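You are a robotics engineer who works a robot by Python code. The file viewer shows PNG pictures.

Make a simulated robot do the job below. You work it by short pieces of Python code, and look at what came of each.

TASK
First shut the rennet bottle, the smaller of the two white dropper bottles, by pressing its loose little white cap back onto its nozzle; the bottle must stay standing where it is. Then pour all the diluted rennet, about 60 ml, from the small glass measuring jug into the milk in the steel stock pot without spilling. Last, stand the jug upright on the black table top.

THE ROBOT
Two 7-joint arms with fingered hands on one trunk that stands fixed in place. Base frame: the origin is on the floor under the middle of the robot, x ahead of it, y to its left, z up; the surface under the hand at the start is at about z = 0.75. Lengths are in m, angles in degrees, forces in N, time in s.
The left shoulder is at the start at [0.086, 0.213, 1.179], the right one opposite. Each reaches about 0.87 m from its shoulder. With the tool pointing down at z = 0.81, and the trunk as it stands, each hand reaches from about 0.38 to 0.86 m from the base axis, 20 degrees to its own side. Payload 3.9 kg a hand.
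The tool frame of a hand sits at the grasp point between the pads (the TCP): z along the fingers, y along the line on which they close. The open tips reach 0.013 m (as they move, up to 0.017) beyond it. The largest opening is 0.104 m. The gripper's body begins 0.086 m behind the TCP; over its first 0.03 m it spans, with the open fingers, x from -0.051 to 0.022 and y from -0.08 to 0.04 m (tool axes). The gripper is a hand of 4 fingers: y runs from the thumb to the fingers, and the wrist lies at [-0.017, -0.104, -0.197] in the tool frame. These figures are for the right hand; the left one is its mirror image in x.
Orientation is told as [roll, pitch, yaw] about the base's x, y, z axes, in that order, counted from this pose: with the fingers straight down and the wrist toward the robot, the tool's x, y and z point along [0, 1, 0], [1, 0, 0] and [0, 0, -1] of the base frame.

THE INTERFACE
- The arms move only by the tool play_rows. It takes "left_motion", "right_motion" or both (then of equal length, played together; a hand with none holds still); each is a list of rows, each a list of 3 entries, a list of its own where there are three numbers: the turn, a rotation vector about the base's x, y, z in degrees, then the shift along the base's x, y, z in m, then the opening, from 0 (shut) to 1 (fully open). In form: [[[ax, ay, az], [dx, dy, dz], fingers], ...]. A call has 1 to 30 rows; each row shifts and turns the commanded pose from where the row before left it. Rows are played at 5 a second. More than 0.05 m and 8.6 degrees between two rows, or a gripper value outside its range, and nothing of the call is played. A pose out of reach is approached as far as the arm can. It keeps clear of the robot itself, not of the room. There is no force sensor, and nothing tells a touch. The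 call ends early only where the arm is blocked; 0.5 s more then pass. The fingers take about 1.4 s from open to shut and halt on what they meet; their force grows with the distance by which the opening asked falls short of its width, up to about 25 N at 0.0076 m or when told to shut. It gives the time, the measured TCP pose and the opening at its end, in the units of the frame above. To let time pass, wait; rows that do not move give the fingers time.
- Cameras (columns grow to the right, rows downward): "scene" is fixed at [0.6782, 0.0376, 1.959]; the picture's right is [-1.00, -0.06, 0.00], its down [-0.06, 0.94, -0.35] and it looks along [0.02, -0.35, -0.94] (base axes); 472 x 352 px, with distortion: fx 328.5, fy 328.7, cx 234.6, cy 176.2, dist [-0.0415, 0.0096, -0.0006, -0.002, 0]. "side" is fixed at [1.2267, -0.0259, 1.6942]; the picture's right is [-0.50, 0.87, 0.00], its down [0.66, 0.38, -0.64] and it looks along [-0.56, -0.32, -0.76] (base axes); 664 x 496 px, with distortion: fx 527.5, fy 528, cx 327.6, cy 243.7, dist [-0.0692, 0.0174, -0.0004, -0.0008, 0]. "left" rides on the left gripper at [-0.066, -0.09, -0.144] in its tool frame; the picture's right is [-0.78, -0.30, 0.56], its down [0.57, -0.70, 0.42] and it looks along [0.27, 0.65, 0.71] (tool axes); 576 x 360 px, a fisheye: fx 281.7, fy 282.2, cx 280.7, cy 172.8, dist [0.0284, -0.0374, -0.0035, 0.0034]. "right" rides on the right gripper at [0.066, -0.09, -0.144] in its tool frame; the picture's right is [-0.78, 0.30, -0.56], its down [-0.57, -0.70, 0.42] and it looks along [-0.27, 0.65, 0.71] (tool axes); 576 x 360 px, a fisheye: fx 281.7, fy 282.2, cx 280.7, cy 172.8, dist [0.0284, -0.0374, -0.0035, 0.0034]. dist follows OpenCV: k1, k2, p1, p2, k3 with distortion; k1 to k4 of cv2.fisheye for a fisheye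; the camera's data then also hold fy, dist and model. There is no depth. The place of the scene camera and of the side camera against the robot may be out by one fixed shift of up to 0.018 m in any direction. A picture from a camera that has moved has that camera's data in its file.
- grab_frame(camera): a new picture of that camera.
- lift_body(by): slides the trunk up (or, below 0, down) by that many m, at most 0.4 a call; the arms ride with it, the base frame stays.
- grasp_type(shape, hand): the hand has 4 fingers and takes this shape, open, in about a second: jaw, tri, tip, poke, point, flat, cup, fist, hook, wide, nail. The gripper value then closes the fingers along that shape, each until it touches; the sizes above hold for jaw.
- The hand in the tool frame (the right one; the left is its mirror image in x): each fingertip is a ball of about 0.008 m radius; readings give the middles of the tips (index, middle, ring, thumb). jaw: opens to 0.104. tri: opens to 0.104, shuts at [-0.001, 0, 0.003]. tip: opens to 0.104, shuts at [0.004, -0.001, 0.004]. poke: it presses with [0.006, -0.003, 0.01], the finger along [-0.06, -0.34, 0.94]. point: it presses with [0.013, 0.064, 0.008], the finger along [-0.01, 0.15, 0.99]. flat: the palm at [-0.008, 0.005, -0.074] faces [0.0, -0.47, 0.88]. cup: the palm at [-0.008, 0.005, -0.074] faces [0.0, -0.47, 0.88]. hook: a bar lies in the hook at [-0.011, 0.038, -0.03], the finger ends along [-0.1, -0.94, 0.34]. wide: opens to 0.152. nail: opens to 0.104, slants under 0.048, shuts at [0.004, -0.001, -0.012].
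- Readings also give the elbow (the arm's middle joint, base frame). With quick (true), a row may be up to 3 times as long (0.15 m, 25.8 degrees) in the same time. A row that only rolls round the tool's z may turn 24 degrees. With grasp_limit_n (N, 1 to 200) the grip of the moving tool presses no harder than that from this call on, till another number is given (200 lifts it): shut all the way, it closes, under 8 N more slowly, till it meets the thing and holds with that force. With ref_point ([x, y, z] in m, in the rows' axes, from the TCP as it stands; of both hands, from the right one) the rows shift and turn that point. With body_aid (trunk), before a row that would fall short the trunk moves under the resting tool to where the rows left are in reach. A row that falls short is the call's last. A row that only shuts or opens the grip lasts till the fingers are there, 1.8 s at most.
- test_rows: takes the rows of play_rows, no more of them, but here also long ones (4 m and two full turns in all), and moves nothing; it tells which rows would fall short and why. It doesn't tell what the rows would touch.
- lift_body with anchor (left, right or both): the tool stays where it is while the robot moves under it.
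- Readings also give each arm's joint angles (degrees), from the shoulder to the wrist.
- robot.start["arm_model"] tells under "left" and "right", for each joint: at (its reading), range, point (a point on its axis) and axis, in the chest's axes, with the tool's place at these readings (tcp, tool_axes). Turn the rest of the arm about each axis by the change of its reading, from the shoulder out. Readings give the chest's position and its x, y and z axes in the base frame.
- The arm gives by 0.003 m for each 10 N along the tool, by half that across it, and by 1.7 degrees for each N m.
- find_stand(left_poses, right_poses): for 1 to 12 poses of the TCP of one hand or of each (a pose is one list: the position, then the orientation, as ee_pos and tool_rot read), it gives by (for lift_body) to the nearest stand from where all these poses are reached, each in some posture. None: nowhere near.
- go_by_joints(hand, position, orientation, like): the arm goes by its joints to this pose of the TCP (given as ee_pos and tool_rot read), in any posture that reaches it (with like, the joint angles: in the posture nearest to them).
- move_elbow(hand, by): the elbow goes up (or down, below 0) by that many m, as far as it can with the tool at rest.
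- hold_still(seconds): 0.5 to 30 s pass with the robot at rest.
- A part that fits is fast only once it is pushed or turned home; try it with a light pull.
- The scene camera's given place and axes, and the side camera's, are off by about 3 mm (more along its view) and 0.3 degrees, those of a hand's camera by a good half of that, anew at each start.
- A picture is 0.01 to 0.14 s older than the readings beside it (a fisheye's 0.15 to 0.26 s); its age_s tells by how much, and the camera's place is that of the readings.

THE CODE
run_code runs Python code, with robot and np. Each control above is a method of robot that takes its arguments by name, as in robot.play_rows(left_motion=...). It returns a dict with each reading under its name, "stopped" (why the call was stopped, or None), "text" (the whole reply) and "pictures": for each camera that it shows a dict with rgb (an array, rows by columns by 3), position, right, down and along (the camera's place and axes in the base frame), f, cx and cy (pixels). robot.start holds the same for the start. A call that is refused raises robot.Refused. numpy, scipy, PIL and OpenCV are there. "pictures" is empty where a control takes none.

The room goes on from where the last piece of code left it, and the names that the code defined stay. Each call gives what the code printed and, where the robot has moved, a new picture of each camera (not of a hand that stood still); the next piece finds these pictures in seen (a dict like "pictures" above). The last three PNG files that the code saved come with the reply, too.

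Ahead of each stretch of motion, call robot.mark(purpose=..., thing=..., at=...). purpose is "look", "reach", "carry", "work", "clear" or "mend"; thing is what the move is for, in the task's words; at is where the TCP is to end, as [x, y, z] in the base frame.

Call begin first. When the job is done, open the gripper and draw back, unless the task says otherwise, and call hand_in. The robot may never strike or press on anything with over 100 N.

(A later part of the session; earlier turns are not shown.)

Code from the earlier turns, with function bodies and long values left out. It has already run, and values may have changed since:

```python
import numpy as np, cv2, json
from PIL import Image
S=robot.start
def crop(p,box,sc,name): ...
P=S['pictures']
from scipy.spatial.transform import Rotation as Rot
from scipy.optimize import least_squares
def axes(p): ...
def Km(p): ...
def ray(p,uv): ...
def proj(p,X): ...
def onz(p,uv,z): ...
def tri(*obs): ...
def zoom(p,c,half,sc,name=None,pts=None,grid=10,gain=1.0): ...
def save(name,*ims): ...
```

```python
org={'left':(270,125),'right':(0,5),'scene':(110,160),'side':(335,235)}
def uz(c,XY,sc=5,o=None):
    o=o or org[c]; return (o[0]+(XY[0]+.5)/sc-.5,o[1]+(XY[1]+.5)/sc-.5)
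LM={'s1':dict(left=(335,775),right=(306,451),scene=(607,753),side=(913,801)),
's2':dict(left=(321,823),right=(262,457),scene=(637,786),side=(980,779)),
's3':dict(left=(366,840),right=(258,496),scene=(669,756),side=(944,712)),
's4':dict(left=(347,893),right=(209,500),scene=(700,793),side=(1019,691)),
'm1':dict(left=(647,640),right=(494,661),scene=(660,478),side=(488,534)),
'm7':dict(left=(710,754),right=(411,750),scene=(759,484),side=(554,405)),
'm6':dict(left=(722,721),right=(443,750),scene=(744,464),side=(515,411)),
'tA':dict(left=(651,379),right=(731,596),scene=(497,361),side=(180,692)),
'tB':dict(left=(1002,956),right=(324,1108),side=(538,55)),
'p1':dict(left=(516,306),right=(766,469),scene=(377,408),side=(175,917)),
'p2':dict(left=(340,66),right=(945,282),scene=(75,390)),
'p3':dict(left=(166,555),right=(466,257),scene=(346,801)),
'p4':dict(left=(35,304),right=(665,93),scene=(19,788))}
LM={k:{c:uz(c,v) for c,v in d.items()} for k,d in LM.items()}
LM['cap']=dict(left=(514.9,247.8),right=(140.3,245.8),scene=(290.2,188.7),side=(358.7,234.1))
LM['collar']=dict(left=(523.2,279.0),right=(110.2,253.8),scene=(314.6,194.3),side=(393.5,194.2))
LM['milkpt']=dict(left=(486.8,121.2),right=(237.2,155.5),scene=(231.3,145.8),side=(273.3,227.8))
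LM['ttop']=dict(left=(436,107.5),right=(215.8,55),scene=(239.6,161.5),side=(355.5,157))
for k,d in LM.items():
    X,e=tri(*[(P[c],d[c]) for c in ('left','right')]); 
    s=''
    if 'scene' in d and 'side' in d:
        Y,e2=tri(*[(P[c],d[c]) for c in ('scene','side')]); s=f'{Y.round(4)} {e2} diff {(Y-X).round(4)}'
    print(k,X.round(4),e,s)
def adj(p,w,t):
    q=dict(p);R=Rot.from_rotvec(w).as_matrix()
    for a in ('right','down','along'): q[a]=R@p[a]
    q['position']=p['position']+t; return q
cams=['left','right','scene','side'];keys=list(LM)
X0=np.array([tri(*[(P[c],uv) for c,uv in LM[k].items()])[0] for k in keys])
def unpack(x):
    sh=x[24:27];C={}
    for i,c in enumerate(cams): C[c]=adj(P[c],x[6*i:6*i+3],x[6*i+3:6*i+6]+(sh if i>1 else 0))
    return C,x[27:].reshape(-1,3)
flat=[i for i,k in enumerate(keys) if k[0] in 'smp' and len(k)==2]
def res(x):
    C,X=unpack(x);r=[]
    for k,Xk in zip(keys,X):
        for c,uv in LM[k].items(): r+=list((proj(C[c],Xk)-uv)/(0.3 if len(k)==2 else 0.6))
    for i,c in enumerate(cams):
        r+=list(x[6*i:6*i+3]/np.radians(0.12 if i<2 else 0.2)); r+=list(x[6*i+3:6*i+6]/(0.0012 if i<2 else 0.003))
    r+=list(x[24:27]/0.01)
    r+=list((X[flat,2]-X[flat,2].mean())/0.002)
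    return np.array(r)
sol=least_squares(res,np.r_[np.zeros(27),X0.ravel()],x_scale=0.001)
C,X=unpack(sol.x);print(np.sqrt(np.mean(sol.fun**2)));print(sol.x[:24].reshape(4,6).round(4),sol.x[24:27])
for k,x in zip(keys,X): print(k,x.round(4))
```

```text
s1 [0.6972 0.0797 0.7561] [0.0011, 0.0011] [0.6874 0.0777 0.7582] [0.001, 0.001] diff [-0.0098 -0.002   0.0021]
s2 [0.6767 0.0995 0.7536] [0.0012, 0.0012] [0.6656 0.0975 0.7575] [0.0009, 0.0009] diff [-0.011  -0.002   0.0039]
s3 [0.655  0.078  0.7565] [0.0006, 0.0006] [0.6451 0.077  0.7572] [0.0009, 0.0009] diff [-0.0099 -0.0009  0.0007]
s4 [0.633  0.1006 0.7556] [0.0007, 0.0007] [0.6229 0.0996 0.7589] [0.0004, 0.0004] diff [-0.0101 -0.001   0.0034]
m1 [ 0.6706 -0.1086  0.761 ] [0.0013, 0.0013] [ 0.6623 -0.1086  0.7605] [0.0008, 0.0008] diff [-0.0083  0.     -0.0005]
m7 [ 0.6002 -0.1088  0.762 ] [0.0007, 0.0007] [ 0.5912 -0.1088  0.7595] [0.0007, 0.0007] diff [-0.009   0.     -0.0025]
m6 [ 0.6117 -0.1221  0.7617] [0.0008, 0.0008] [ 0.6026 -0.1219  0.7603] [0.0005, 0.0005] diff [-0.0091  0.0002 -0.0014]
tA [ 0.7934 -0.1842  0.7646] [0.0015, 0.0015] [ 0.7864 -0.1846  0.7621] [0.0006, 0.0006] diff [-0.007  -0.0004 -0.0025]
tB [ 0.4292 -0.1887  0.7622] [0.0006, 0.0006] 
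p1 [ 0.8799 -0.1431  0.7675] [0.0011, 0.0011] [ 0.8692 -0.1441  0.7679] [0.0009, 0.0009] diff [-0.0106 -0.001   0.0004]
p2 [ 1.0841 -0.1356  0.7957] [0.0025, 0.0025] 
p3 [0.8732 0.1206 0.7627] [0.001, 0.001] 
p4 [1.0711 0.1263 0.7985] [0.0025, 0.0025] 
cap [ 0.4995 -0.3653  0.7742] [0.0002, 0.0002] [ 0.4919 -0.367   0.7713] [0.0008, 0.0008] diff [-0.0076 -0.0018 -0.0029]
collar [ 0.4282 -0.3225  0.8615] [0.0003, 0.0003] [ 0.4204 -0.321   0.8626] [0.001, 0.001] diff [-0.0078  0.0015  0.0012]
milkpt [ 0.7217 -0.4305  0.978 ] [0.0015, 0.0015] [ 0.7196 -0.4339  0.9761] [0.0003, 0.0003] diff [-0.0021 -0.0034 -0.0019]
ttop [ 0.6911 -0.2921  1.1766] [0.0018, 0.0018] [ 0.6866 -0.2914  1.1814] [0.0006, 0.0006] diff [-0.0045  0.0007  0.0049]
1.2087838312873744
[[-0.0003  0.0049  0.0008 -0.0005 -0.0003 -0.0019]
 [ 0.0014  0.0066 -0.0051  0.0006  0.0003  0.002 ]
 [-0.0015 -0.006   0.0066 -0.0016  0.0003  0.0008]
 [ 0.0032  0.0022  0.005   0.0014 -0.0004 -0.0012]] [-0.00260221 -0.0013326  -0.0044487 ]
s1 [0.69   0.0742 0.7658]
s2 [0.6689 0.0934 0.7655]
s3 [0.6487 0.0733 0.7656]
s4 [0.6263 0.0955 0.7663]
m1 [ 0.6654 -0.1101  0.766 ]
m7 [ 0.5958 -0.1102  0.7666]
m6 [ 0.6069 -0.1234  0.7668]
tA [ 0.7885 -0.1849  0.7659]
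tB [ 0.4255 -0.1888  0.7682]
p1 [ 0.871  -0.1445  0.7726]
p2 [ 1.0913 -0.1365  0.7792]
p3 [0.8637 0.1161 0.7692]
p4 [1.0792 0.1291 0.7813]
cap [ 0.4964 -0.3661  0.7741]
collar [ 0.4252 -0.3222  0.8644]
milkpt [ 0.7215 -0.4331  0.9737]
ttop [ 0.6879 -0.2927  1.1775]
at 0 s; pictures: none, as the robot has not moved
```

```python
flat=[i for i,k in enumerate(keys) if k[0] in 'sm' and len(k)==2]
sol=least_squares(res,np.r_[np.zeros(27),X0.ravel()],x_scale=0.001)
C,X=unpack(sol.x);print(np.sqrt(np.mean(sol.fun**2)));print(sol.x[:24].reshape(4,6).round(4),sol.x[24:27])
for k,x in zip(keys,X): print(k,x.round(4),{c:(proj(C[c],x)-uv).round(1).tolist() for c,uv in LM[k].items()})
def circ(c,r,n=90,ax=None):
    t=np.linspace(0,2*np.pi,n,endpoint=False); return np.array(c)+r*np.stack([np.cos(t),np.sin(t),0*t],1)
# pot rim
rim={'side':[uz('side',q,4,(125,115)) for q in [(187,340),(250,200),(500,112),(700,185),(757,275),(720,410),(450,512),(230,440)]],
'scene':[uz('scene',(q[0]-1004,q[1]),8,(175,73)) for q in [(1124,380),(1200,205),(1420,118),(1650,195),(1745,370),(1660,580),(1410,665),(1200,580)]],
'left':[uz('left',q,4,(405,0)) for q in [(140,310),(200,195),(350,154),(520,220),(585,360),(530,485),(420,527)]],
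'right':[uz('right',(q[0]-684,q[1]),4,(155,40)) for q in [(1090,227),(1220,275),(958,370),(1030,540),(1230,644),(1345,590)]]}
def rr(x):
    return [np.linalg.norm(onz(C[c],uv,x[2])[:2]-x[:2])-x[3] for c in rim for uv in rim[c]]
s=least_squares(rr,[0.72,-0.5,1.05,0.12]);print('pot rim',s.x,np.round(s.fun,4));POT=s.x
```

```text
0.578539504971427
[[-0.0004  0.0004  0.001   0.0004  0.0005 -0.0015]
 [ 0.0011 -0.0003 -0.0032 -0.0005 -0.0005  0.0016]
 [-0.0014 -0.0029  0.0027  0.0002  0.0003 -0.0017]
 [ 0.0033  0.0008  0.004   0.0002 -0.0004  0.0012]] [ 0.00422355 -0.00058888 -0.00645299]
s1 [0.6954 0.0761 0.7625] {'left': [0.2, -0.1], 'right': [0.2, 0.1], 'scene': [-0.0, -0.1], 'side': [0.3, 0.0]}
s2 [0.6741 0.0954 0.7621] {'left': [0.1, 0.1], 'right': [0.0, -0.1], 'scene': [-0.1, -0.1], 'side': [0.0, 0.0]}
s3 [0.6538 0.0752 0.7621] {'left': [0.1, -0.1], 'right': [-0.0, 0.1], 'scene': [-0.1, -0.1], 'side': [0.2, -0.0]}
s4 [0.6314 0.0975 0.7626] {'left': [-0.0, 0.1], 'right': [-0.1, -0.1], 'scene': [-0.0, 0.1], 'side': [-0.1, -0.0]}
m1 [ 0.6706 -0.1089  0.7626] {'left': [-0.1, 0.1], 'right': [0.2, -0.0], 'scene': [0.1, -0.1], 'side': [0.0, 0.0]}
m7 [ 0.6006 -0.109   0.7627] {'left': [-0.1, -0.1], 'right': [0.1, 0.1], 'scene': [-0.0, -0.0], 'side': [0.1, -0.0]}
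m6 [ 0.6118 -0.1222  0.763 ] {'left': [-0.1, 0.1], 'right': [0.0, 0.1], 'scene': [-0.0, -0.0], 'side': [-0.0, -0.0]}
tA [ 0.7942 -0.1839  0.764 ] {'left': [-0.1, 0.2], 'right': [0.0, -0.0], 'scene': [-0.0, 0.0], 'side': [-0.1, -0.1]}
tB [ 0.4293 -0.1881  0.7638] {'left': [-0.1, -0.1], 'right': [-0.4, 0.0], 'side': [-0.3, -0.0]}
p1 [ 0.877  -0.1435  0.7719] {'left': [0.1, 0.1], 'right': [-0.4, -0.2], 'scene': [-0.3, -0.2], 'side': [-0.1, -0.0]}
p2 [ 1.0861 -0.1363  0.7946] {'left': [0.0, 0.0], 'right': [0.3, -0.0], 'scene': [0.1, 0.3]}
p3 [0.8674 0.1164 0.7717] {'left': [0.1, 0.2], 'right': [-0.5, -0.1], 'scene': [-0.4, -0.4]}
p4 [1.0743 0.1255 0.7974] {'left': [-0.1, -0.3], 'right': [0.5, 0.2], 'scene': [0.5, 0.6]}
cap [ 0.5006 -0.3661  0.7704] {'left': [-0.1, -0.3], 'right': [0.3, 0.1], 'scene': [0.4, 0.1], 'side': [0.3, 0.1]}
collar [ 0.4287 -0.3222  0.86  ] {'left': [-0.1, -0.2], 'right': [-0.2, -0.1], 'scene': [0.5, -0.4], 'side': [-0.0, 0.2]}
milkpt [ 0.7264 -0.4331  0.9719] {'left': [-0.4, -0.1], 'right': [0.6, 0.3], 'scene': [0.5, 0.2], 'side': [0.3, 0.1]}
ttop [ 0.6926 -0.2922  1.176 ] {'left': [-0.2, 0.2], 'right': [0.4, -0.2], 'scene': [0.6, 0.1], 'side': [-0.2, 0.1]}
pot rim [ 0.73969563 -0.48002262  1.05865774  0.12169268] [-0.0006  0.0021  0.002  -0.0023  0.0007  0.0048 -0.001   0.0004 -0.0017
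  0.0008 -0.0013 -0.0018 -0.0007  0.0002  0.0001  0.0012 -0.0009  0.0014
 -0.0008  0.0039 -0.0002 -0.0007  0.0003 -0.0004 -0.003  -0.0006 -0.0003
 -0.0024  0.0007]
at 0 s; pictures: none, as the robot has not moved
```

```python
ADJ={c:(sol.x[6*i:6*i+3].copy(),sol.x[6*i+3:6*i+6]+(sol.x[24:27] if i>1 else 0)) for i,c in enumerate(cams)}
def grab(c,n=4):
    ps=[robot.grab_frame(camera=c)['pictures'][c] for _ in range(n)]
    p=dict(ps[-1]); p['rgb']=np.mean([q['rgb'] for q in ps],0).round().astype(np.uint8)
    return adj(p,*ADJ[c]) if c in ('scene','side') else p
sd=grab('side',6); sn=grab('scene',6)
save('a.png',zoom(sd,(392,208),(16,26),20,grid=5),zoom(sd,(359,234),(12,12),30,grid=5))
def vert(p,uv,xy):
    o,d=ray(p,uv); t=((np.array(xy)-o[:2])@d[:2])/(d[:2]@d[:2]); return o+t*d
print(np.linalg.norm(sd['position']-[0.4287,-0.3222,0.86]))
for z in (0.76,0.77,0.78,0.79): print('cap',z,proj(sd,[0.5006,-0.3661,z]))
for z in (0.76,0.84,0.85,0.86,0.87,0.88): print('b',z,proj(sd,[0.4287,-0.3222,z]))
```

```text
1.190842257987371
cap 0.76 [358.82783803 237.15769976]
cap 0.77 [359.03733045 234.32998512]
cap 0.78 [359.2493099  231.46666738]
cap 0.79 [359.46381816 228.56710565]
b 0.76 [389.34009435 224.50556957]
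b 0.84 [392.59381712 200.74600423]
b 0.85 [393.02244904 197.60585677]
b 0.86 [393.45622365 194.4256136 ]
b 0.87 [393.89522731 191.20455065]
b 0.88 [394.33954814 187.94192758]
at 0 s; pictures: a.png
```

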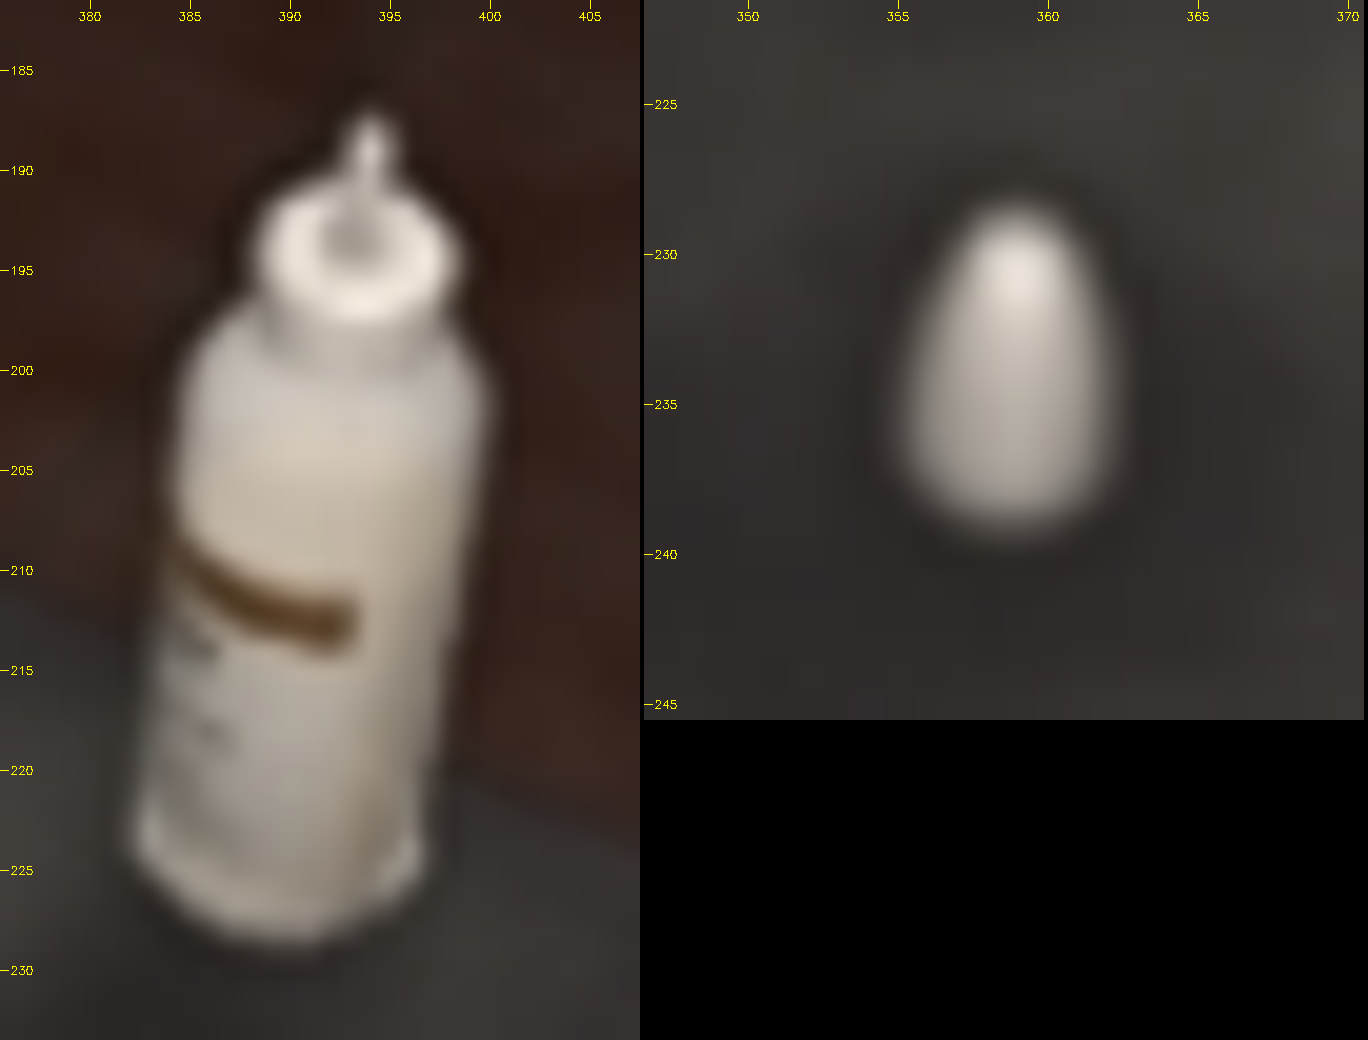

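```python
lf=adj(grab('left',6),*ADJ['left']); rt=adj(grab('right',6),*ADJ['right'])
print(lf['position']-C['left']['position'],lf['along']-C['left']['along'])
for c,q in (('left',lf),('right',rt)):
    for a in ('position','right','down','along'): q[a]=C[c][a]
CC={'side':sd,'scene':sn,'left':lf,'right':rt}
jr={'side':[uz('side',(q[0]-634,q[1]),7,(401,345)) for q in [(716,300),(760,185),(925,120),(1060,165),(1140,270),(1155,360),(1130,450),(1060,512)]],
'scene':[uz('scene',q,9,(171,235)) for q in [(280,160),(380,195),(428,310),(390,405),(265,462),(195,195)]],
'left':[uz('left',q,8,(312,185)) for q in [(150,262),(185,335),(250,405),(310,420),(420,340),(445,250),(415,175)]],
'right':[uz('right',(q[0]-644,q[1]),8,(72,48)) for q in [(855,230),(890,165),(1142,240),(1110,320),(1000,370),(880,320)]]}
def rr(x): return [np.linalg.norm(onz(CC[c],uv,x[2])[:2]-x[:2])-x[3] for c in jr for uv in jr[c]]
s=least_squares(rr,[0.8,-0.05,0.85,0.045],loss='soft_l1',f_scale=0.001);print('jug rim',s.x,np.round(s.fun,4));JR=s.x
print('spout',tri((sd,uz('side',(826-634,526),7,(401,345))),(sn,uz('scene',(116,295),9,(171,235))),(lf,uz('left',(238,110),8,(312,185)))))
print('handle tip',tri((rt,uz('right',(800-644,488),8,(72,48))),(lf,uz('left',(452,540),8,(312,185))),(sn,uz('scene',(532,347),9,(171,235)))))
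def show(name,mods):
    ims=[]
    for c,cen,h,sc in (('side',(446,390),45,7),('scene',(206,270),35,9),('left',(352,225),40,8),('right',(112,88),40,8)):
        ims.append(zoom(CC[c],cen,h,sc,pts=[proj(CC[c],m) for m in mods]))
    save(name+'1.png',*ims[:2]);save(name+'2.png',*ims[2:])
show('j',[circ(JR[:3],JR[3],40),circ([JR[0],JR[1],0.763],0.038,40)])
```

```text
[0. 0. 0.] [0. 0. 0.]
jug rim [ 0.7979548  -0.04667536  0.84503951  0.05280529] [ 0.001   0.0007  0.0011  0.0024  0.001   0.0004  0.0013  0.0013 -0.0002
 -0.0002 -0.0002 -0.0005  0.0013 -0.0007 -0.0007 -0.0111 -0.0069 -0.0019
 -0.001  -0.0007 -0.0025 -0.002  -0.0003  0.0003 -0.0001  0.0043  0.0015]
spout (array([ 0.85973309, -0.05062919,  0.84279471]), [0.0018, 0.0039, 0.0055])
handle tip (array([ 0.70857747, -0.04238555,  0.78984434]), [0.0006, 0.0009, 0.0005])
at 0 s; pictures: j1.png, j2.png
```

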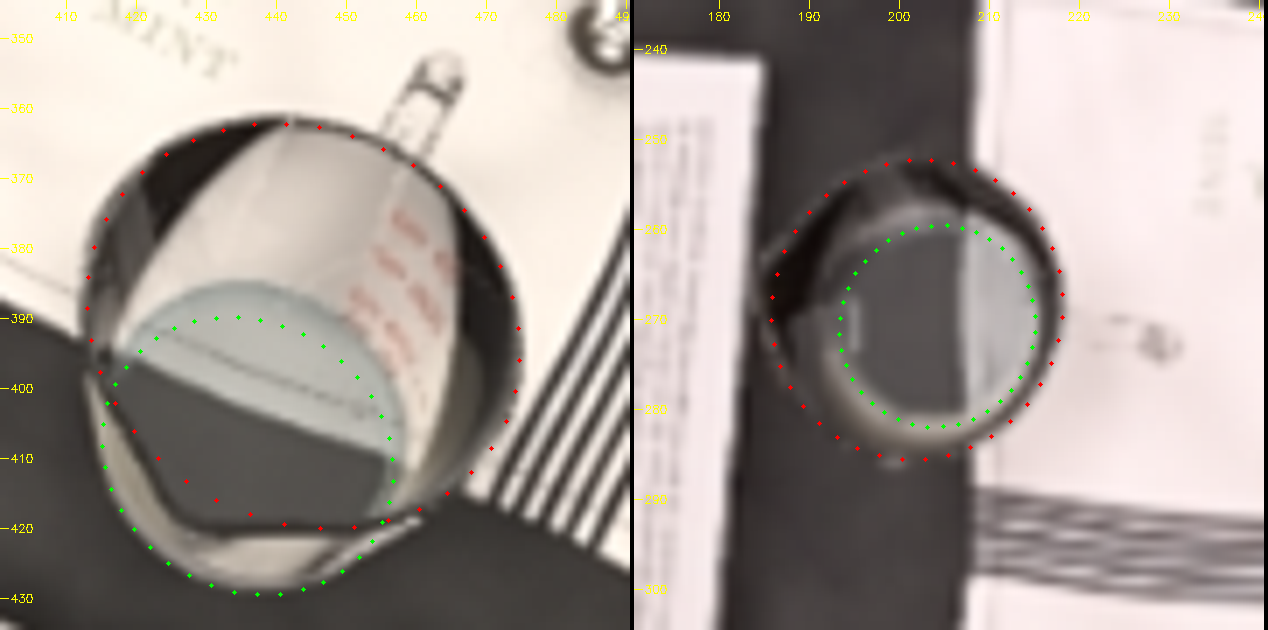

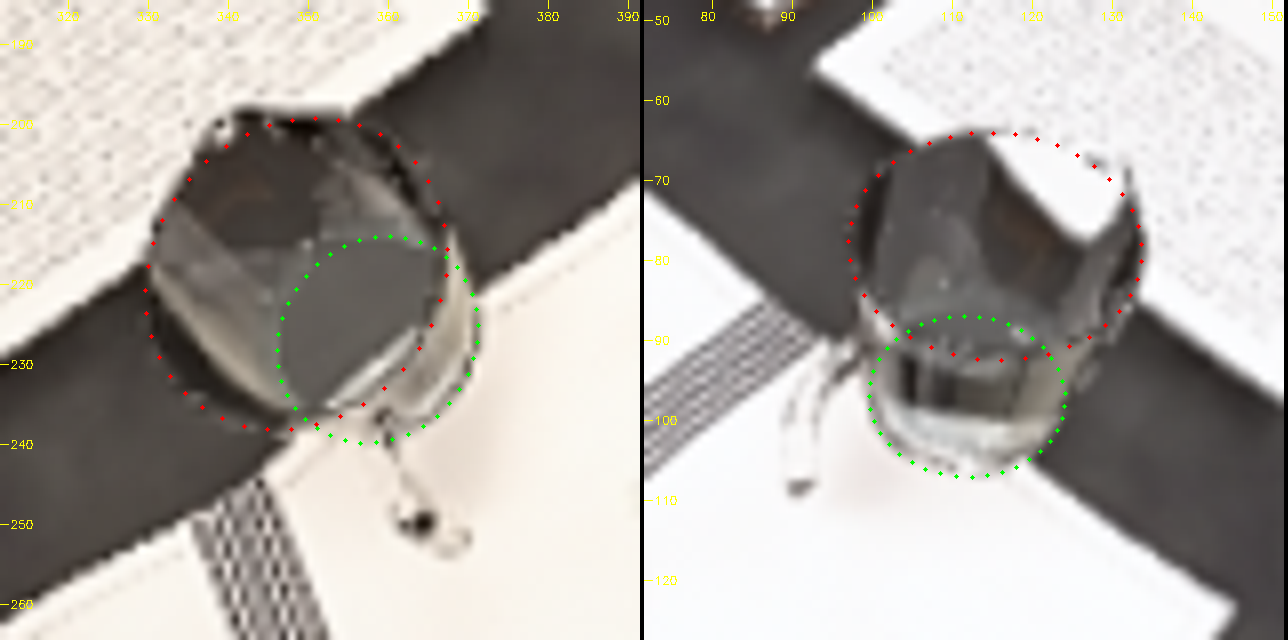

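```python
R0=np.array([[0,1,0],[1,0,0],[0,0,-1.]]).T
def Rof(rpy): return Rot.from_euler('xyz',rpy,degrees=True).as_matrix()@R0
def rpyof(R): return Rot.from_matrix(R@R0.T).as_euler('xyz',degrees=True)
AM=S['arm_model']
def rod(a,t):
    K=np.array([[0,-a[2],a[1]],[a[2],0,-a[0]],[-a[1],a[0],0]]); return np.eye(3)+np.sin(t)*K+(1-np.cos(t))*K@K
for h in AM:
    m=AM[h]; m['A']=np.array(m['axis']); m['A']/=np.linalg.norm(m['A'],axis=1)[:,None]; m['Pn']=np.array(m['point']); m['rg']=np.array(m['range'])
def fk(q,h='right',cz=1.1469,jac=False):
    m=AM[h];R=np.eye(3);t=np.array([0,0.0,cz]);pts=[];ax=[]
    for i in range(7):
        a=m['A'][i];p=m['Pn'][i];pts.append(R@p+t);ax.append(R@a)
        Ri=rod(a,np.radians(q[i]-m['at'][i])); t=t+R@(p-Ri@p); R=R@Ri
    X=R@np.array(m['tcp'])+t;RT=R@np.array(m['tool_axes']).T;pts=np.array(pts);ax=np.array(ax)
    if jac: return X,RT,pts,np.vstack([np.cross(ax,X-pts).T,ax.T])
    return X,RT,pts
def ik(X,R,q0,h='right',cz=1.1469,it=60,cen=0.0):
    q=np.array(q0,float);rg=AM[h]['rg'];mid=rg.mean(1);hw=(rg[:,1]-rg[:,0])/2
    for k in range(it):
        x,r,pts,J=fk(q,h,cz,True); e=np.r_[X-x,0.2*Rot.from_matrix(R@r.T).as_rotvec()]; J=J*np.r_[1,1,1,.2,.2,.2][:,None]
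        if np.linalg.norm(e)<2e-4 and (cen==0 or k>8): break
        Ji=J.T@np.linalg.inv(J@J.T+1e-4*np.eye(6)); dq=Ji@e
        if cen: dq+=(np.eye(7)-Ji@J)@(-cen*((q-mid)/hw)**5)
        dq*=min(1,0.3/np.abs(dq).max()); q=np.clip(q+np.degrees(dq),rg[:,0]+1,rg[:,1]-1)
    return q,np.linalg.norm(e),pts
q=S['right_joint angles'];print(fk(q)[0],fk(q)[2].round(3))
save('a.png',zoom(sd,(130,160),(130,160),3,gain=1.4,grid=20),zoom(sn,(240,62),(90,62),5,gain=1.4))
save('b.png',zoom(sn,(380,150),(92,150),4,gain=1.3,grid=20),zoom(sd,(520,50),(140,50),4,grid=20))
```

```text
[ 0.42419078 -0.43239855  1.29534524] [[ 0.07  -0.153  1.147]
 [ 0.079 -0.222  1.149]
 [ 0.089 -0.308  1.158]
 [ 0.126 -0.504  1.202]
 [ 0.186 -0.487  1.296]
 [ 0.32  -0.449  1.492]
 [ 0.353 -0.449  1.448]]
at 0 s; pictures: a.png, b.png
```

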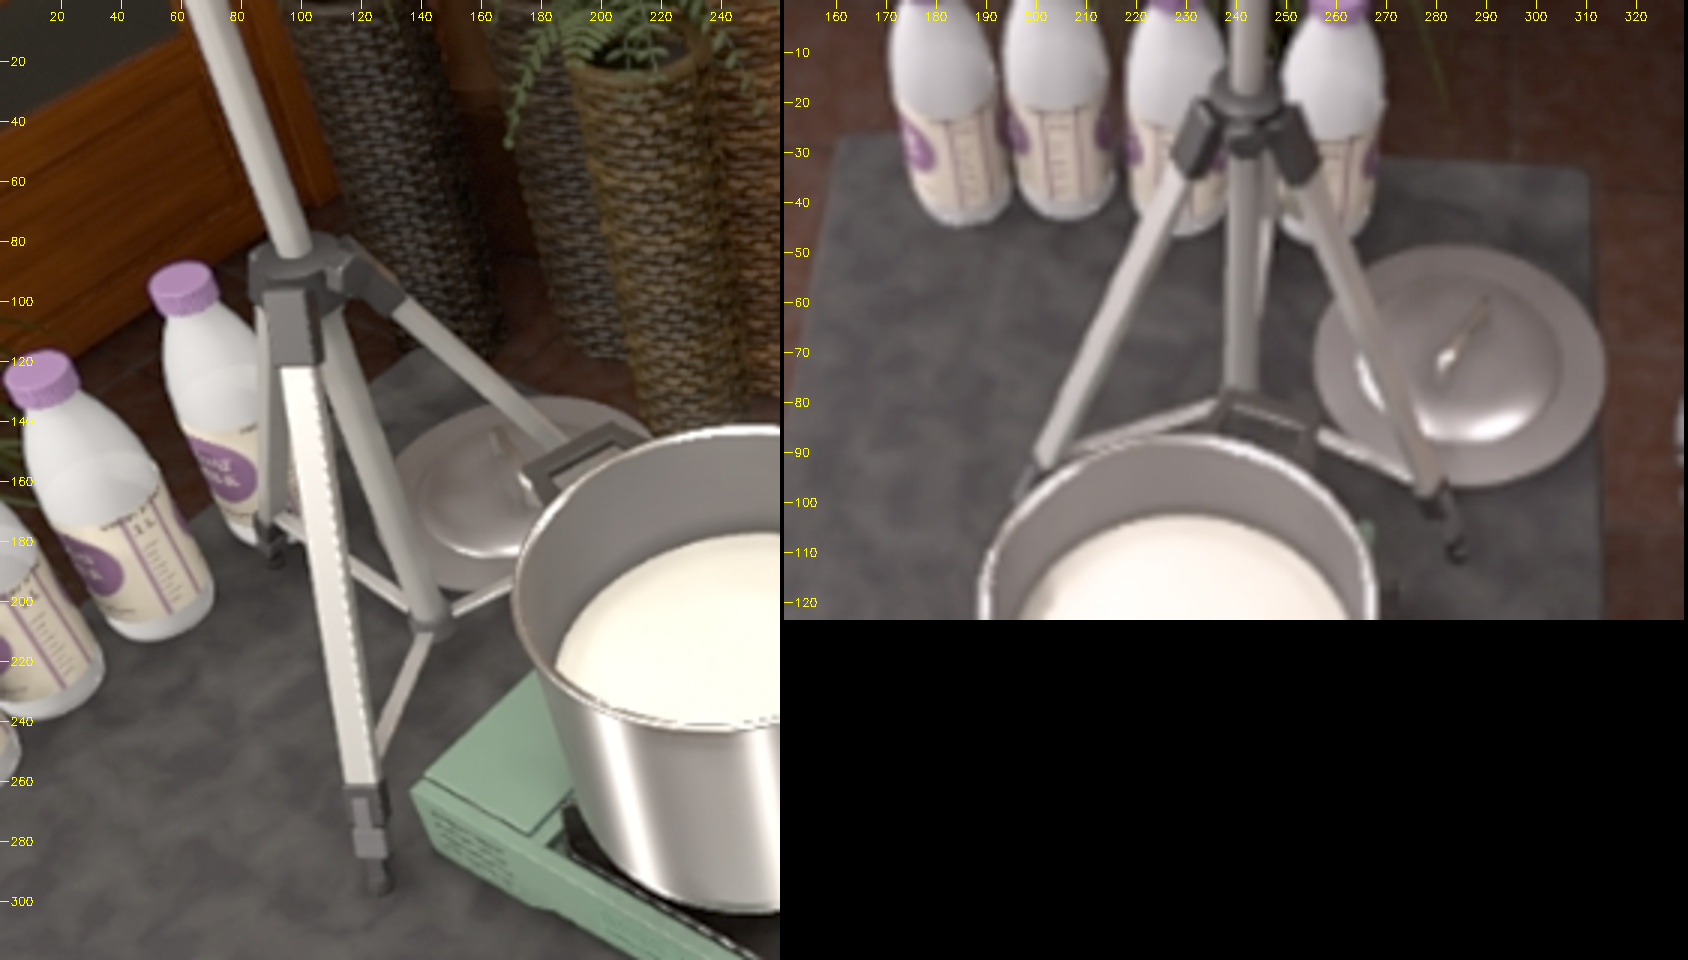

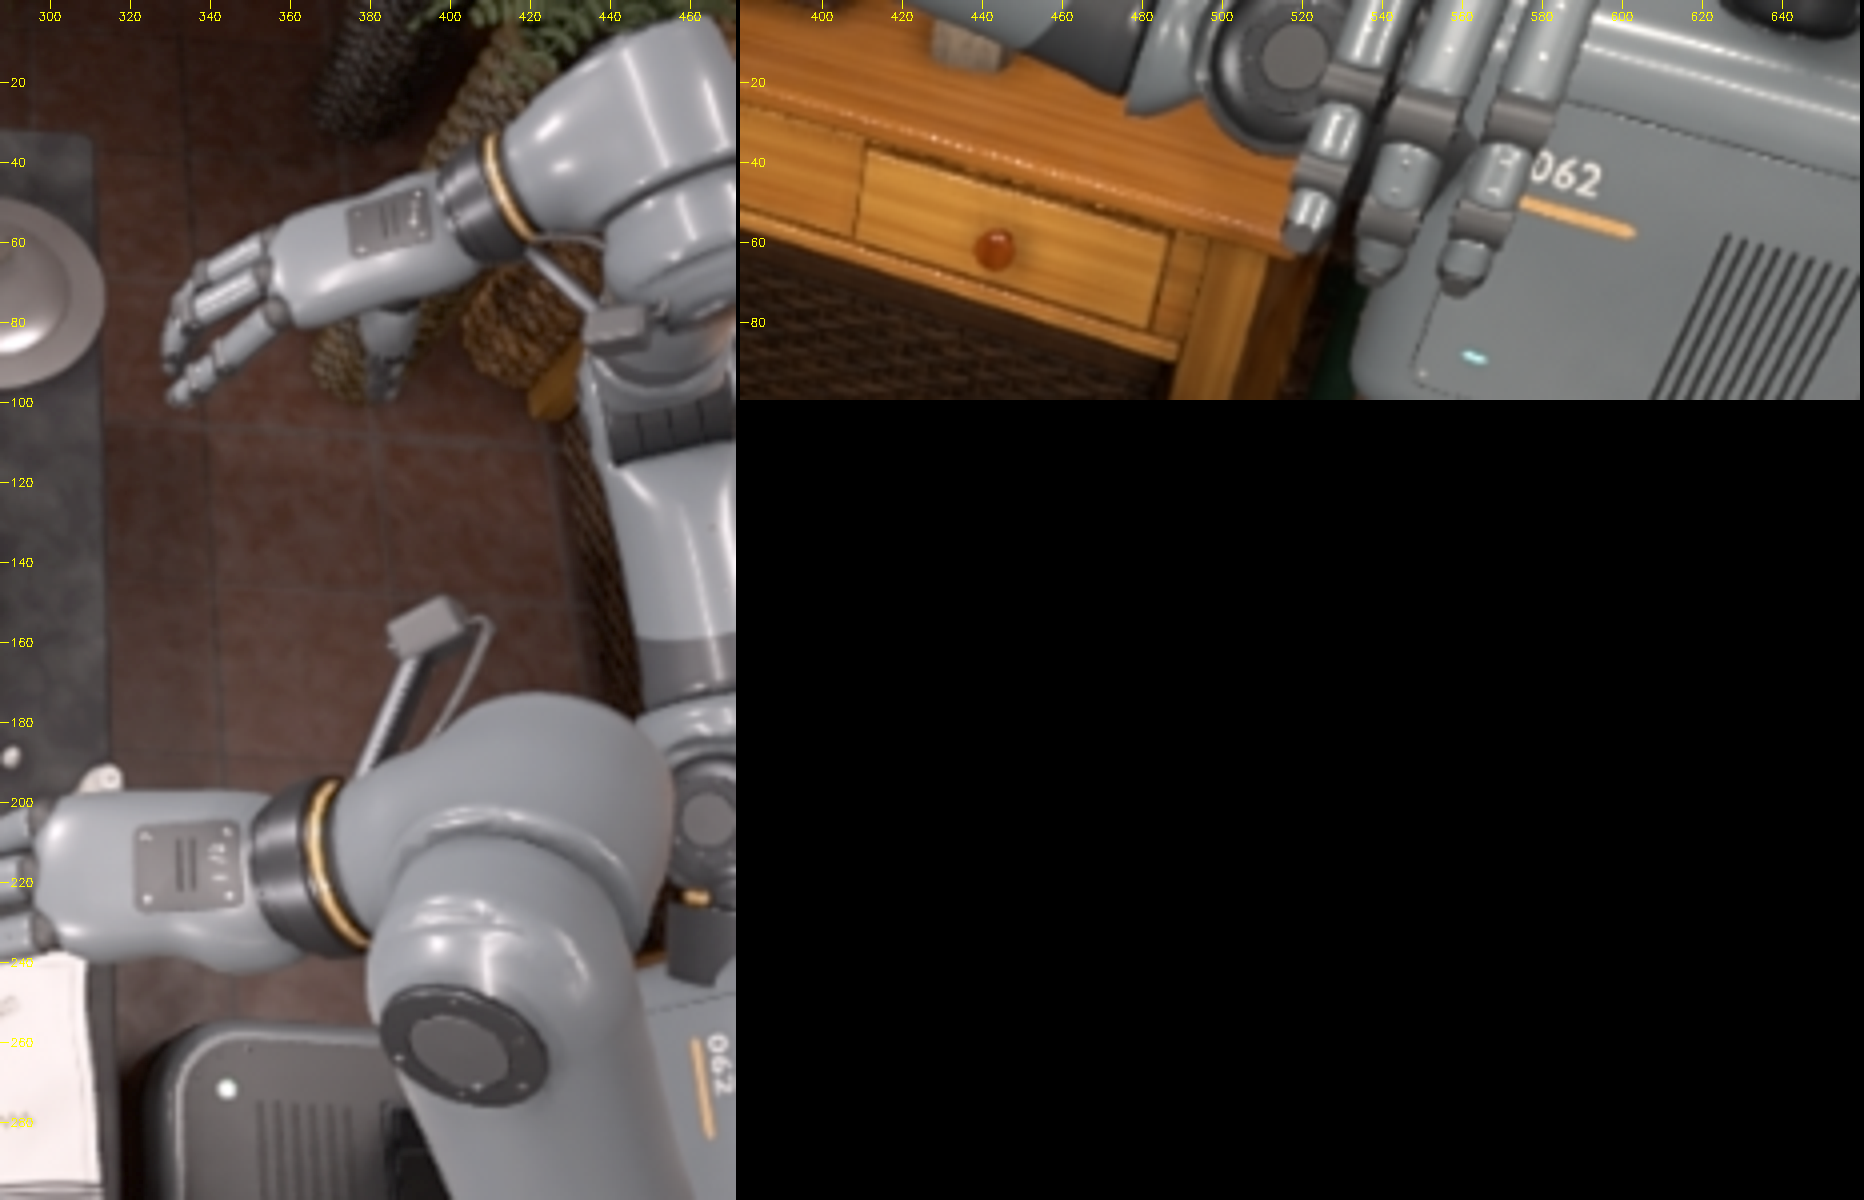

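```python
u1=lambda X,Y:uz('side',(X,Y),3,(0,0)); u2=lambda X,Y:uz('scene',(X-784,Y),5,(150,0))
print('hub',tri((sd,u1(294,255)),(sn,u2(1247,95))))
print('brace',tri((sd,u1(430,622)),(sn,u2(1238,405))))
print('foot far',onz(sd,u1(378,888),0.765),'foot near',onz(sn,u2(1457,550),0.765))
print('col top',vert(sd,u1(205,0),(0.76,-0.85)))
print('table near edge',onz(sn,(315.5,200),0.762),onz(sn,(317,330),0.762),onz(sn,(312,60),0.762))
print('table edge by side',onz(sd,(330+100/9,160+325/9),0.762),onz(sd,(330+880/9,160+650/9),0.762))
print('stove corners',tri((sd,uz('side',(610,885),4,(125,115))),(sn,uz('scene',(1152-1004,868),8,(175,73))),(lf,uz('left',(98,543),4,(405,0)))),
 tri((sd,uz('side',(880,545),4,(125,115))),(sn,uz('scene',(1702-1004,905),8,(175,73))),(lf,uz('left',(325,828),4,(405,0)))))
print('pot handle',tri((sd,uz('side',(683,600),4,(125,115))),(lf,uz('left',(47,415),4,(405,0)))),tri((sd,uz('side',(810,515),4,(125,115))),(lf,uz('left',(92,515),4,(405,0)))))
print('big dropper',tri((sd,uz('side',(1162,775))),(rt,uz('right',(312,175))),(sn,uz('scene',(533,848)))))
print('scale',[onz(sn,uz('scene',q),0.775).round(3) for q in [(550,258),(728,265),(730,348),(545,345)]])
print('paper',[onz(sn,uz('scene',q),0.77).round(3) for q in [(377,408),(346,801)]])
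for h,p in (('right',S),('left',S)):
    R=Rof(S[h+'_tool_rot']);T=np.array(S[h+'_ee_pos']);tips=np.array(S[h+'_fingertips'])@R.T+T
    print(h,proj(sn,tips).round(1))
    if h=='right': tr=tips
    else: tl=tips
save('a.png',zoom(sn,(380,70),(60,45),9,pts=[proj(sn,tr)]),zoom(sd,(550,40),(50,40),8,pts=[proj(sd,tl)]))
save('b.png',zoom(rt,(330,210),(130,130),4,pts=[proj(rt,tr)],gain=1.6))
```

```text
hub (array([ 0.71775883, -0.81341593,  1.14202228]), [0.0034, 0.0034])
brace (array([ 0.71913329, -0.81063298,  0.82038374]), [0.0033, 0.0033])
foot far [ 0.90109064 -0.71436346  0.765     ] foot near [ 0.52863397 -0.7148046   0.765     ]
col top [ 0.71396827 -0.81998759  1.30187074]
table near edge [ 0.40472878 -0.33035641  0.762     ] [0.40550441 0.12019664 0.762     ] [ 0.40602873 -0.98388962  0.762     ]
table edge by side [ 0.40549791 -0.46687614  0.762     ] [ 0.40634274 -0.23281939  0.762     ]
stove corners (array([ 0.85745392, -0.34621177,  0.85215615]), [0.0024, 0.0028, 0.0014]) (array([ 0.61573501, -0.34333031,  0.84660619]), [0.0012, 0.0017, 0.0008])
pot handle (array([ 0.82118551, -0.32194725,  1.04096562]), [0.0, 0.0]) (array([ 0.75852407, -0.30151559,  1.04039429]), [0.0001, 0.0001])
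big dropper (array([0.73424321, 0.12571853, 0.91386929]), [0.0008, 0.0012, 0.0016])
scale [array([ 0.761, -0.26 ,  0.775]), array([ 0.63 , -0.264,  0.775]), array([ 0.626, -0.202,  0.775]), array([ 0.76 , -0.196,  0.775])]
paper [array([ 0.876, -0.143,  0.77 ]), array([0.866, 0.118, 0.77 ])]
right [[332.   97.7]
 [331.1  89.7]
 [331.9  80.4]
 [382.   95.8]]
left [[273.9 214.5]
 [273.3 226.7]
 [272.8 239.3]
 [338.5 224.1]]
at 0 s; pictures: a.png, b.png
```

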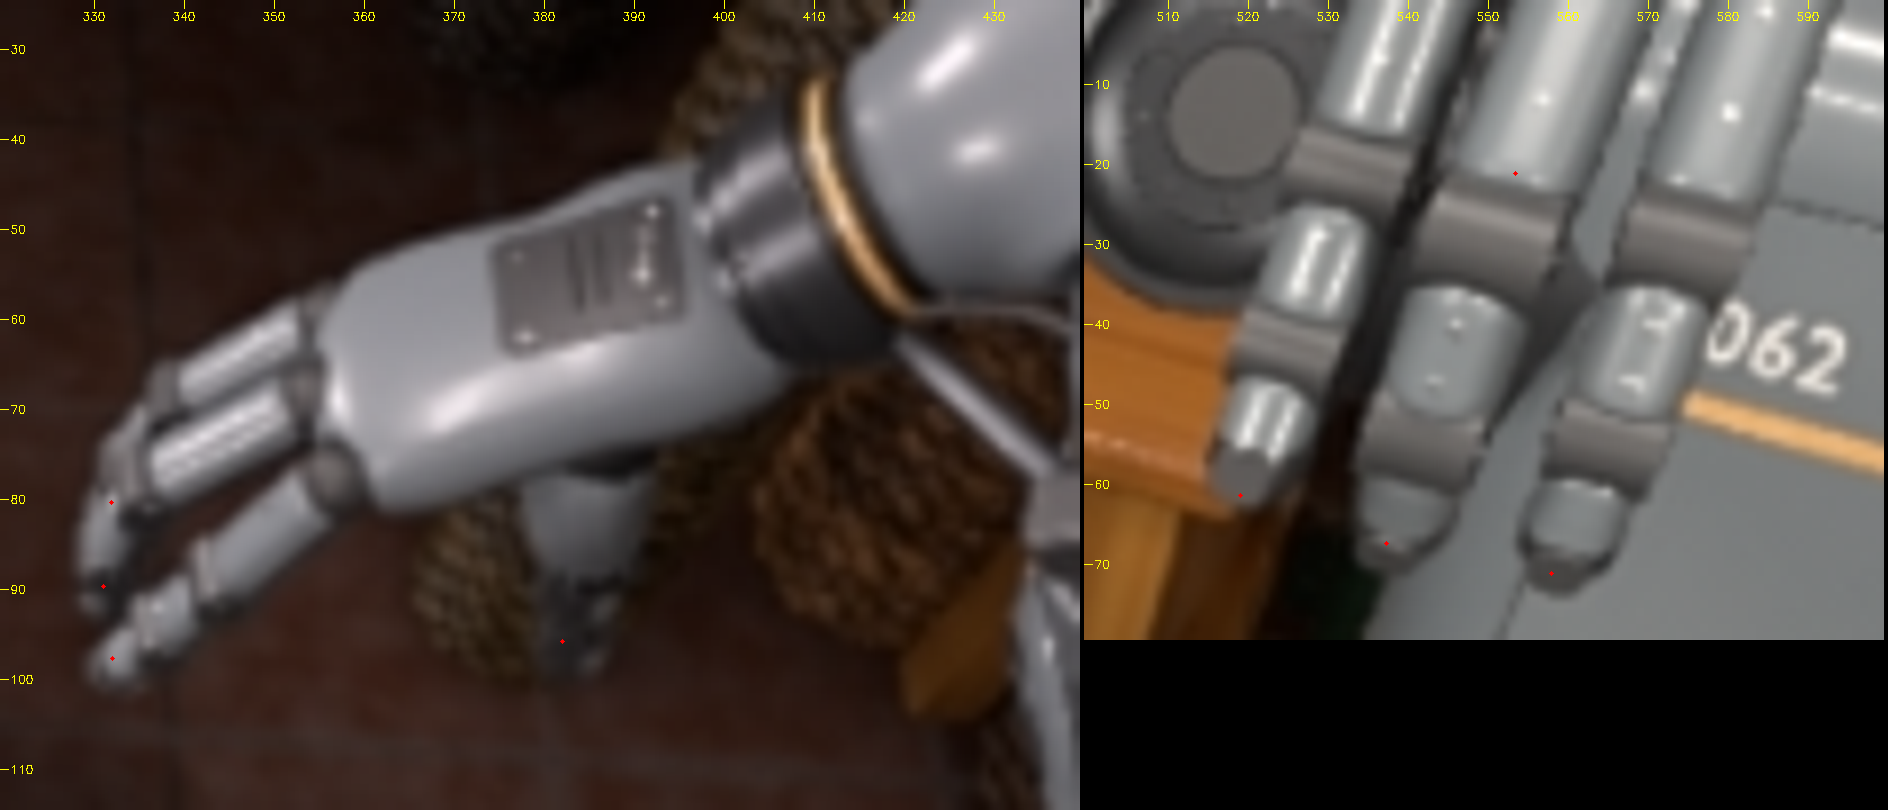

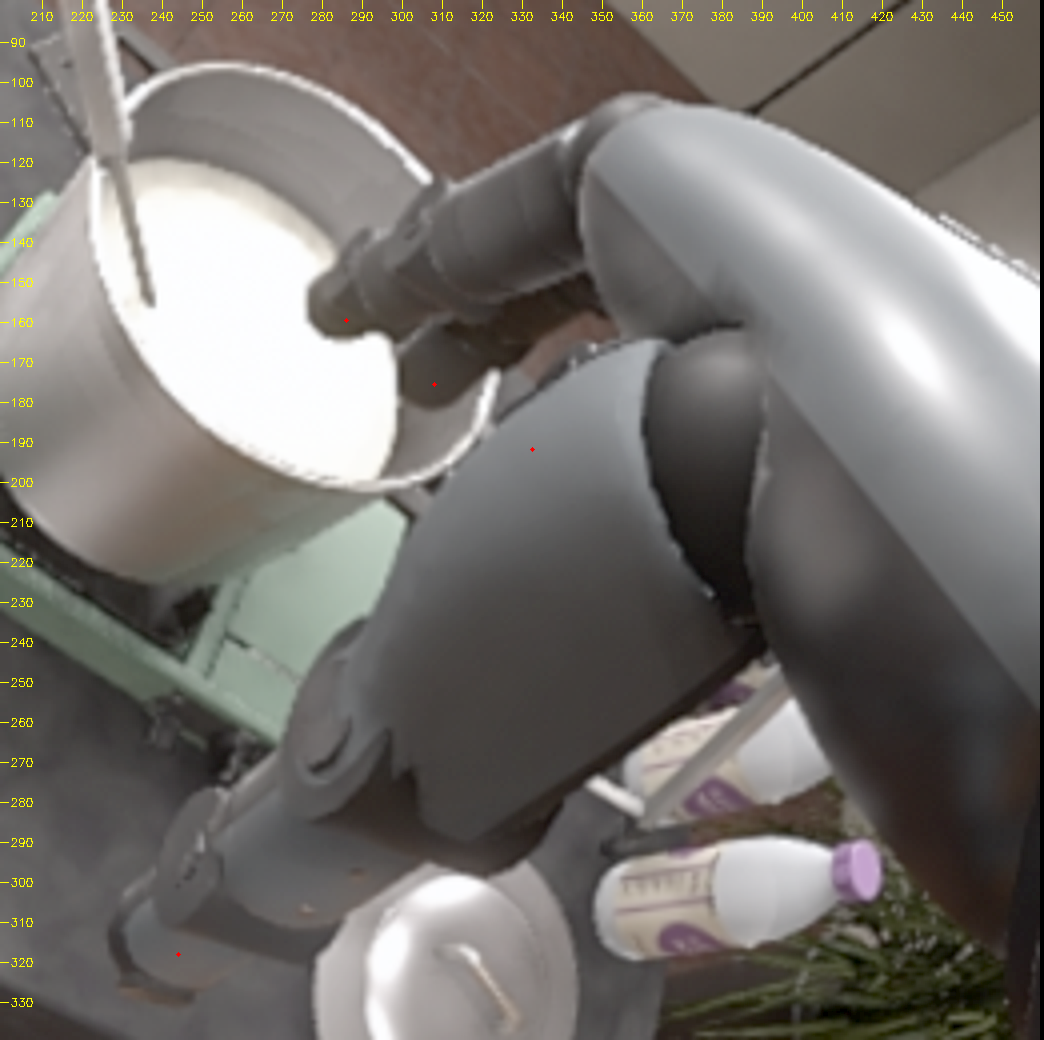

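```python
def Rz(a): return Rot.from_euler('z',a,degrees=True).as_matrix()
def Ry(a): return Rot.from_euler('y',a,degrees=True).as_matrix()
def Rx(a): return Rot.from_euler('x',a,degrees=True).as_matrix()
JC=np.array([0.798,-0.0467,0.762]); JH=0.083; JS=-3.0
def graspR(phi,de,typ='A',roll=0):
    z=np.array([np.cos(np.radians(de)),0,-np.sin(np.radians(de))]); y=np.array([0,-1.,0]) if typ=='A' else np.array([0,1.,0])
    return Rz(phi)@np.stack([np.cross(y,z),y,z],1)
HS=np.array([[-0.017,-0.104,-0.197,0.065],[-0.017,-0.071,-0.153,0.047],[-0.013,-0.03,-0.115,0.042],[-0.013,0.01,-0.085,0.04],[0.07,-0.10,-0.155,0.032],[0.03,-0.08,-0.145,0.015],
 [0.012,0.06,0,0.012],[-0.035,0.06,0,0.012],[0,-0.06,0,0.013],[0.012,0.06,-0.04,0.014],[-0.035,0.06,-0.04,0.014],[0,-0.055,-0.05,0.02]])
t_=np.linspace(0,2*np.pi,12,endpoint=False)
JP=np.vstack([np.stack([0.054*np.cos(t_),0.054*np.sin(t_),0*t_+JH],1),np.stack([0.038*np.cos(t_),0.038*np.sin(t_),0*t_],1),[[0.063,0,JH],[-0.093,0,0.025],[-0.085,0,0.075]]])
SP=np.array([0.062,0,JH])
def segd(Pp,a,b):
    a=np.array(a);b=np.array(b);t=np.clip((Pp-a)@(b-a)/((b-a)@(b-a)),0,1); return np.linalg.norm(Pp-a-t[:,None]*(b-a),axis=1)
def obst(Pp):
    r=np.hypot(Pp[:,0]-0.740,Pp[:,1]+0.480)
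    d={'pot':np.hypot(r-0.122,np.maximum(Pp[:,2]-1.06,0))-0.004,
     'therm':segd(Pp,[0.726,-0.433,0.972],[0.6926,-0.292,1.18])-0.012,
     'ph':np.minimum(segd(Pp,[0.821,-0.322,1.04],[0.758,-0.301,1.04]),segd(Pp,[0.659,-0.638,1.04],[0.722,-0.659,1.04]))-0.012,
     'trip':np.minimum(segd(Pp,[0.718,-0.813,0.8],[0.718,-0.813,1.7]),np.minimum(segd(Pp,[0.718,-0.813,1.14],[0.528,-0.715,0.76]),segd(Pp,[0.718,-0.813,1.14],[0.90,-0.715,0.76])))-0.025,
     'stove':np.linalg.norm(np.maximum(np.abs(Pp-[0.737,-0.51,0.8])-[0.13,0.175,0.055],0),axis=1),
     'drop':segd(Pp,[0.734,0.126,0.76],[0.734,0.126,0.90])-0.022}
    return d
def clear(T,R,pts,extra=None):
    Pp=HS[:,:3]@R.T+T; rad=HS[:,3]
    fa=np.array([pts[3]+(pts[5]-pts[3])*t for t in np.linspace(0,1,6)]); Pp=np.vstack([Pp,fa]); rad=np.r_[rad,np.full(6,0.06)]
    if extra is not None: Pp=np.vstack([Pp,extra]); rad=np.r_[rad,np.zeros(len(extra))]
    d={k:(v-rad).min() for k,v in obst(Pp).items()}; k=min(d,key=d.get); return d[k],k
def marg(q,h='right'):
    rg=AM[h]['rg']; return np.minimum(q-rg[:,0],rg[:,1]-q).min()
import time;t0=time.time()
seeds=[[60,30,0,50,0,-30,0],[60,50,30,60,90,-50,25],[60,30,-30,50,-90,50,0],[60,30,0,50,0,50,0],[60,30,0,50,90,50,-90],[60,30,0,50,-90,-50,90]]
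for typ in 'AB':
  for phi in (-20,0,20,40):
    for de in (40,55):
        Rg=Rz(JS)@graspR(phi,de,typ);T=JC+[0,0,0.056]
        out=[]
        for s0 in seeds[:3]:
            q,e,pts=ik(T,Rg,s0,cz=1.08,cen=0.3)
            if e<1e-3: out.append((q.round().astype(int).tolist(),round(clear(T,Rg,pts)[0],2)))
        print(typ,phi,de,round(np.linalg.norm(T+Rg@HS[0,:3]-[0.079,-0.222,1.08]),3),out)
print(time.time()-t0)
```

```text
A -20 40 0.712 []
A -20 55 0.727 []
A 0 40 0.649 []
A 0 55 0.672 []
A 20 40 0.599 [([50, -15, -4, 43, -55, -60, 133], np.float64(0.07)), ([50, -13, -8, 43, -51, -61, 134], np.float64(0.07)), ([90, 18, -101, 45, -133, 62, -20], np.float64(0.07))]
A 20 55 0.625 [([64, -16, 7, 28, -51, -67, 122], np.float64(0.07)), ([63, -8, -19, 32, -27, -72, 126], np.float64(0.07)), ([89, 12, -92, 29, -125, 66, -47], np.float64(0.07))]
A 40 40 0.571 [([42, -7, -10, 58, -32, -49, 107], np.float64(0.09)), ([42, -5, -13, 59, -30, -50, 109], np.float64(0.09)), ([87, 31, -98, 59, -141, 45, -28], np.float64(0.09))]
A 40 55 0.594 [([52, -10, -5, 49, -31, -61, 97], np.float64(0.09)), ([52, 1, -25, 52, -14, -65, 105], np.float64(0.09)), ([85, 27, -86, 47, -130, 54, -58], np.float64(0.09))]
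B -20 40 0.579 [([50, 17, -40, 66, 19, -40, -33], np.float64(0.08)), ([48, 13, -34, 66, 16, -42, -39], np.float64(0.08)), ([62, 29, -50, 54, -131, 31, 134], np.float64(0.08))]
B -20 55 0.606 [([58, 17, -38, 59, 40, -49, -40], np.float64(0.08)), ([57, 15, -35, 59, 38, -50, -42], np.float64(0.08)), ([65, 23, -41, 40, -115, 41, 117], np.float64(0.08))]
B 0 40 0.592 [([57, 30, -51, 68, 62, -32, -64], np.float64(0.08)), ([48, 13, -22, 66, 46, -47, -80], np.float64(0.08)), ([56, 25, -37, 45, -95, 35, 75], np.float64(0.08))]
B 0 55 0.626 [([64, 22, -40, 52, 72, -50, -73], np.float64(0.08)), ([60, 13, -23, 50, 57, -57, -78], np.float64(0.08)), ([67, 19, -37, 26, -91, 49, 76], np.float64(0.08))]
B 20 40 0.629 [([63, 27, -42, 51, 99, -48, -114], np.float64(0.08)), ([57, 11, -9, 49, 66, -62, -116], np.float64(0.08)), ([63, 18, -30, 22, -77, 54, 37], np.float64(0.08))]
B 20 55 0.663 []
B 40 40 0.681 []
B 40 55 0.709 []
0.869924783706665
at 0 s; pictures: none, as the robot has not moved
```

```python
def toolpose(Pj,Rj,G): return Pj+Rj@G[0],Rj@G[1]
def pourpose(psi,th,sp):
    Rj=Rz(psi)@Ry(th); return sp-Rj@SP,Rj
def spz(th): return np.interp(th,[0,30,60,80,110],[1.175,1.15,1.115,1.10,1.10])
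t0=time.time()
for typ,phis in (('A',(15,30)),('B',(-30,-15,0))):
  for phi in phis:
    for de in (45,):
        G=(np.array([0,0,0.056]),graspR(phi,de,typ))
        for psi in range(-180,180,20):
            best=None
            sp=np.array([0.725,-0.485,0])-0.02*Rz(psi)[:,0]
            for cz in (1.15,1.3):
              for s0 in seeds:
                q=np.array(s0,float);ok=True;cl=(9,'');mm=999;qs=[]
                for th in (25,45,65,85,105):
                    sp[2]=spz(th);Pj,Rj=pourpose(psi,th,sp);T,R=toolpose(Pj,Rj,G)
                    if np.linalg.norm(T+R@HS[0,:3]-[0.079,-0.222,cz])>0.645: ok=False;break
                    q,e,pts=ik(T,R,q,cz=cz,cen=0.3)
                    if e>1e-3: ok=False;break
                    cl=min(cl,clear(T,R,pts,JP@Rj.T+Pj));mm=min(mm,marg(q));qs.append(q)
                if ok:
                    tr=np.abs(np.diff(qs,axis=0)).sum(0).max()
                    sc=min(mm,20)-tr*0.1
                    if best is None or sc>best[0]: best=(sc,cz,round(cl[0],3),cl[1],round(mm),round(tr),qs[0].round().astype(int).tolist(),qs[-1].round().astype(int).tolist())
            if best: print(typ,phi,de,psi,*best[1:])
print(time.time()-t0)
```

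```text
B 0 45 -120 1.3 0.034 therm 28 50 [72, 20, 2, 30, -17, -78, 23] [53, 22, 49, 64, 33, -77, 17]
5.251146078109741
at 0 s; pictures: none, as the robot has not moved
```

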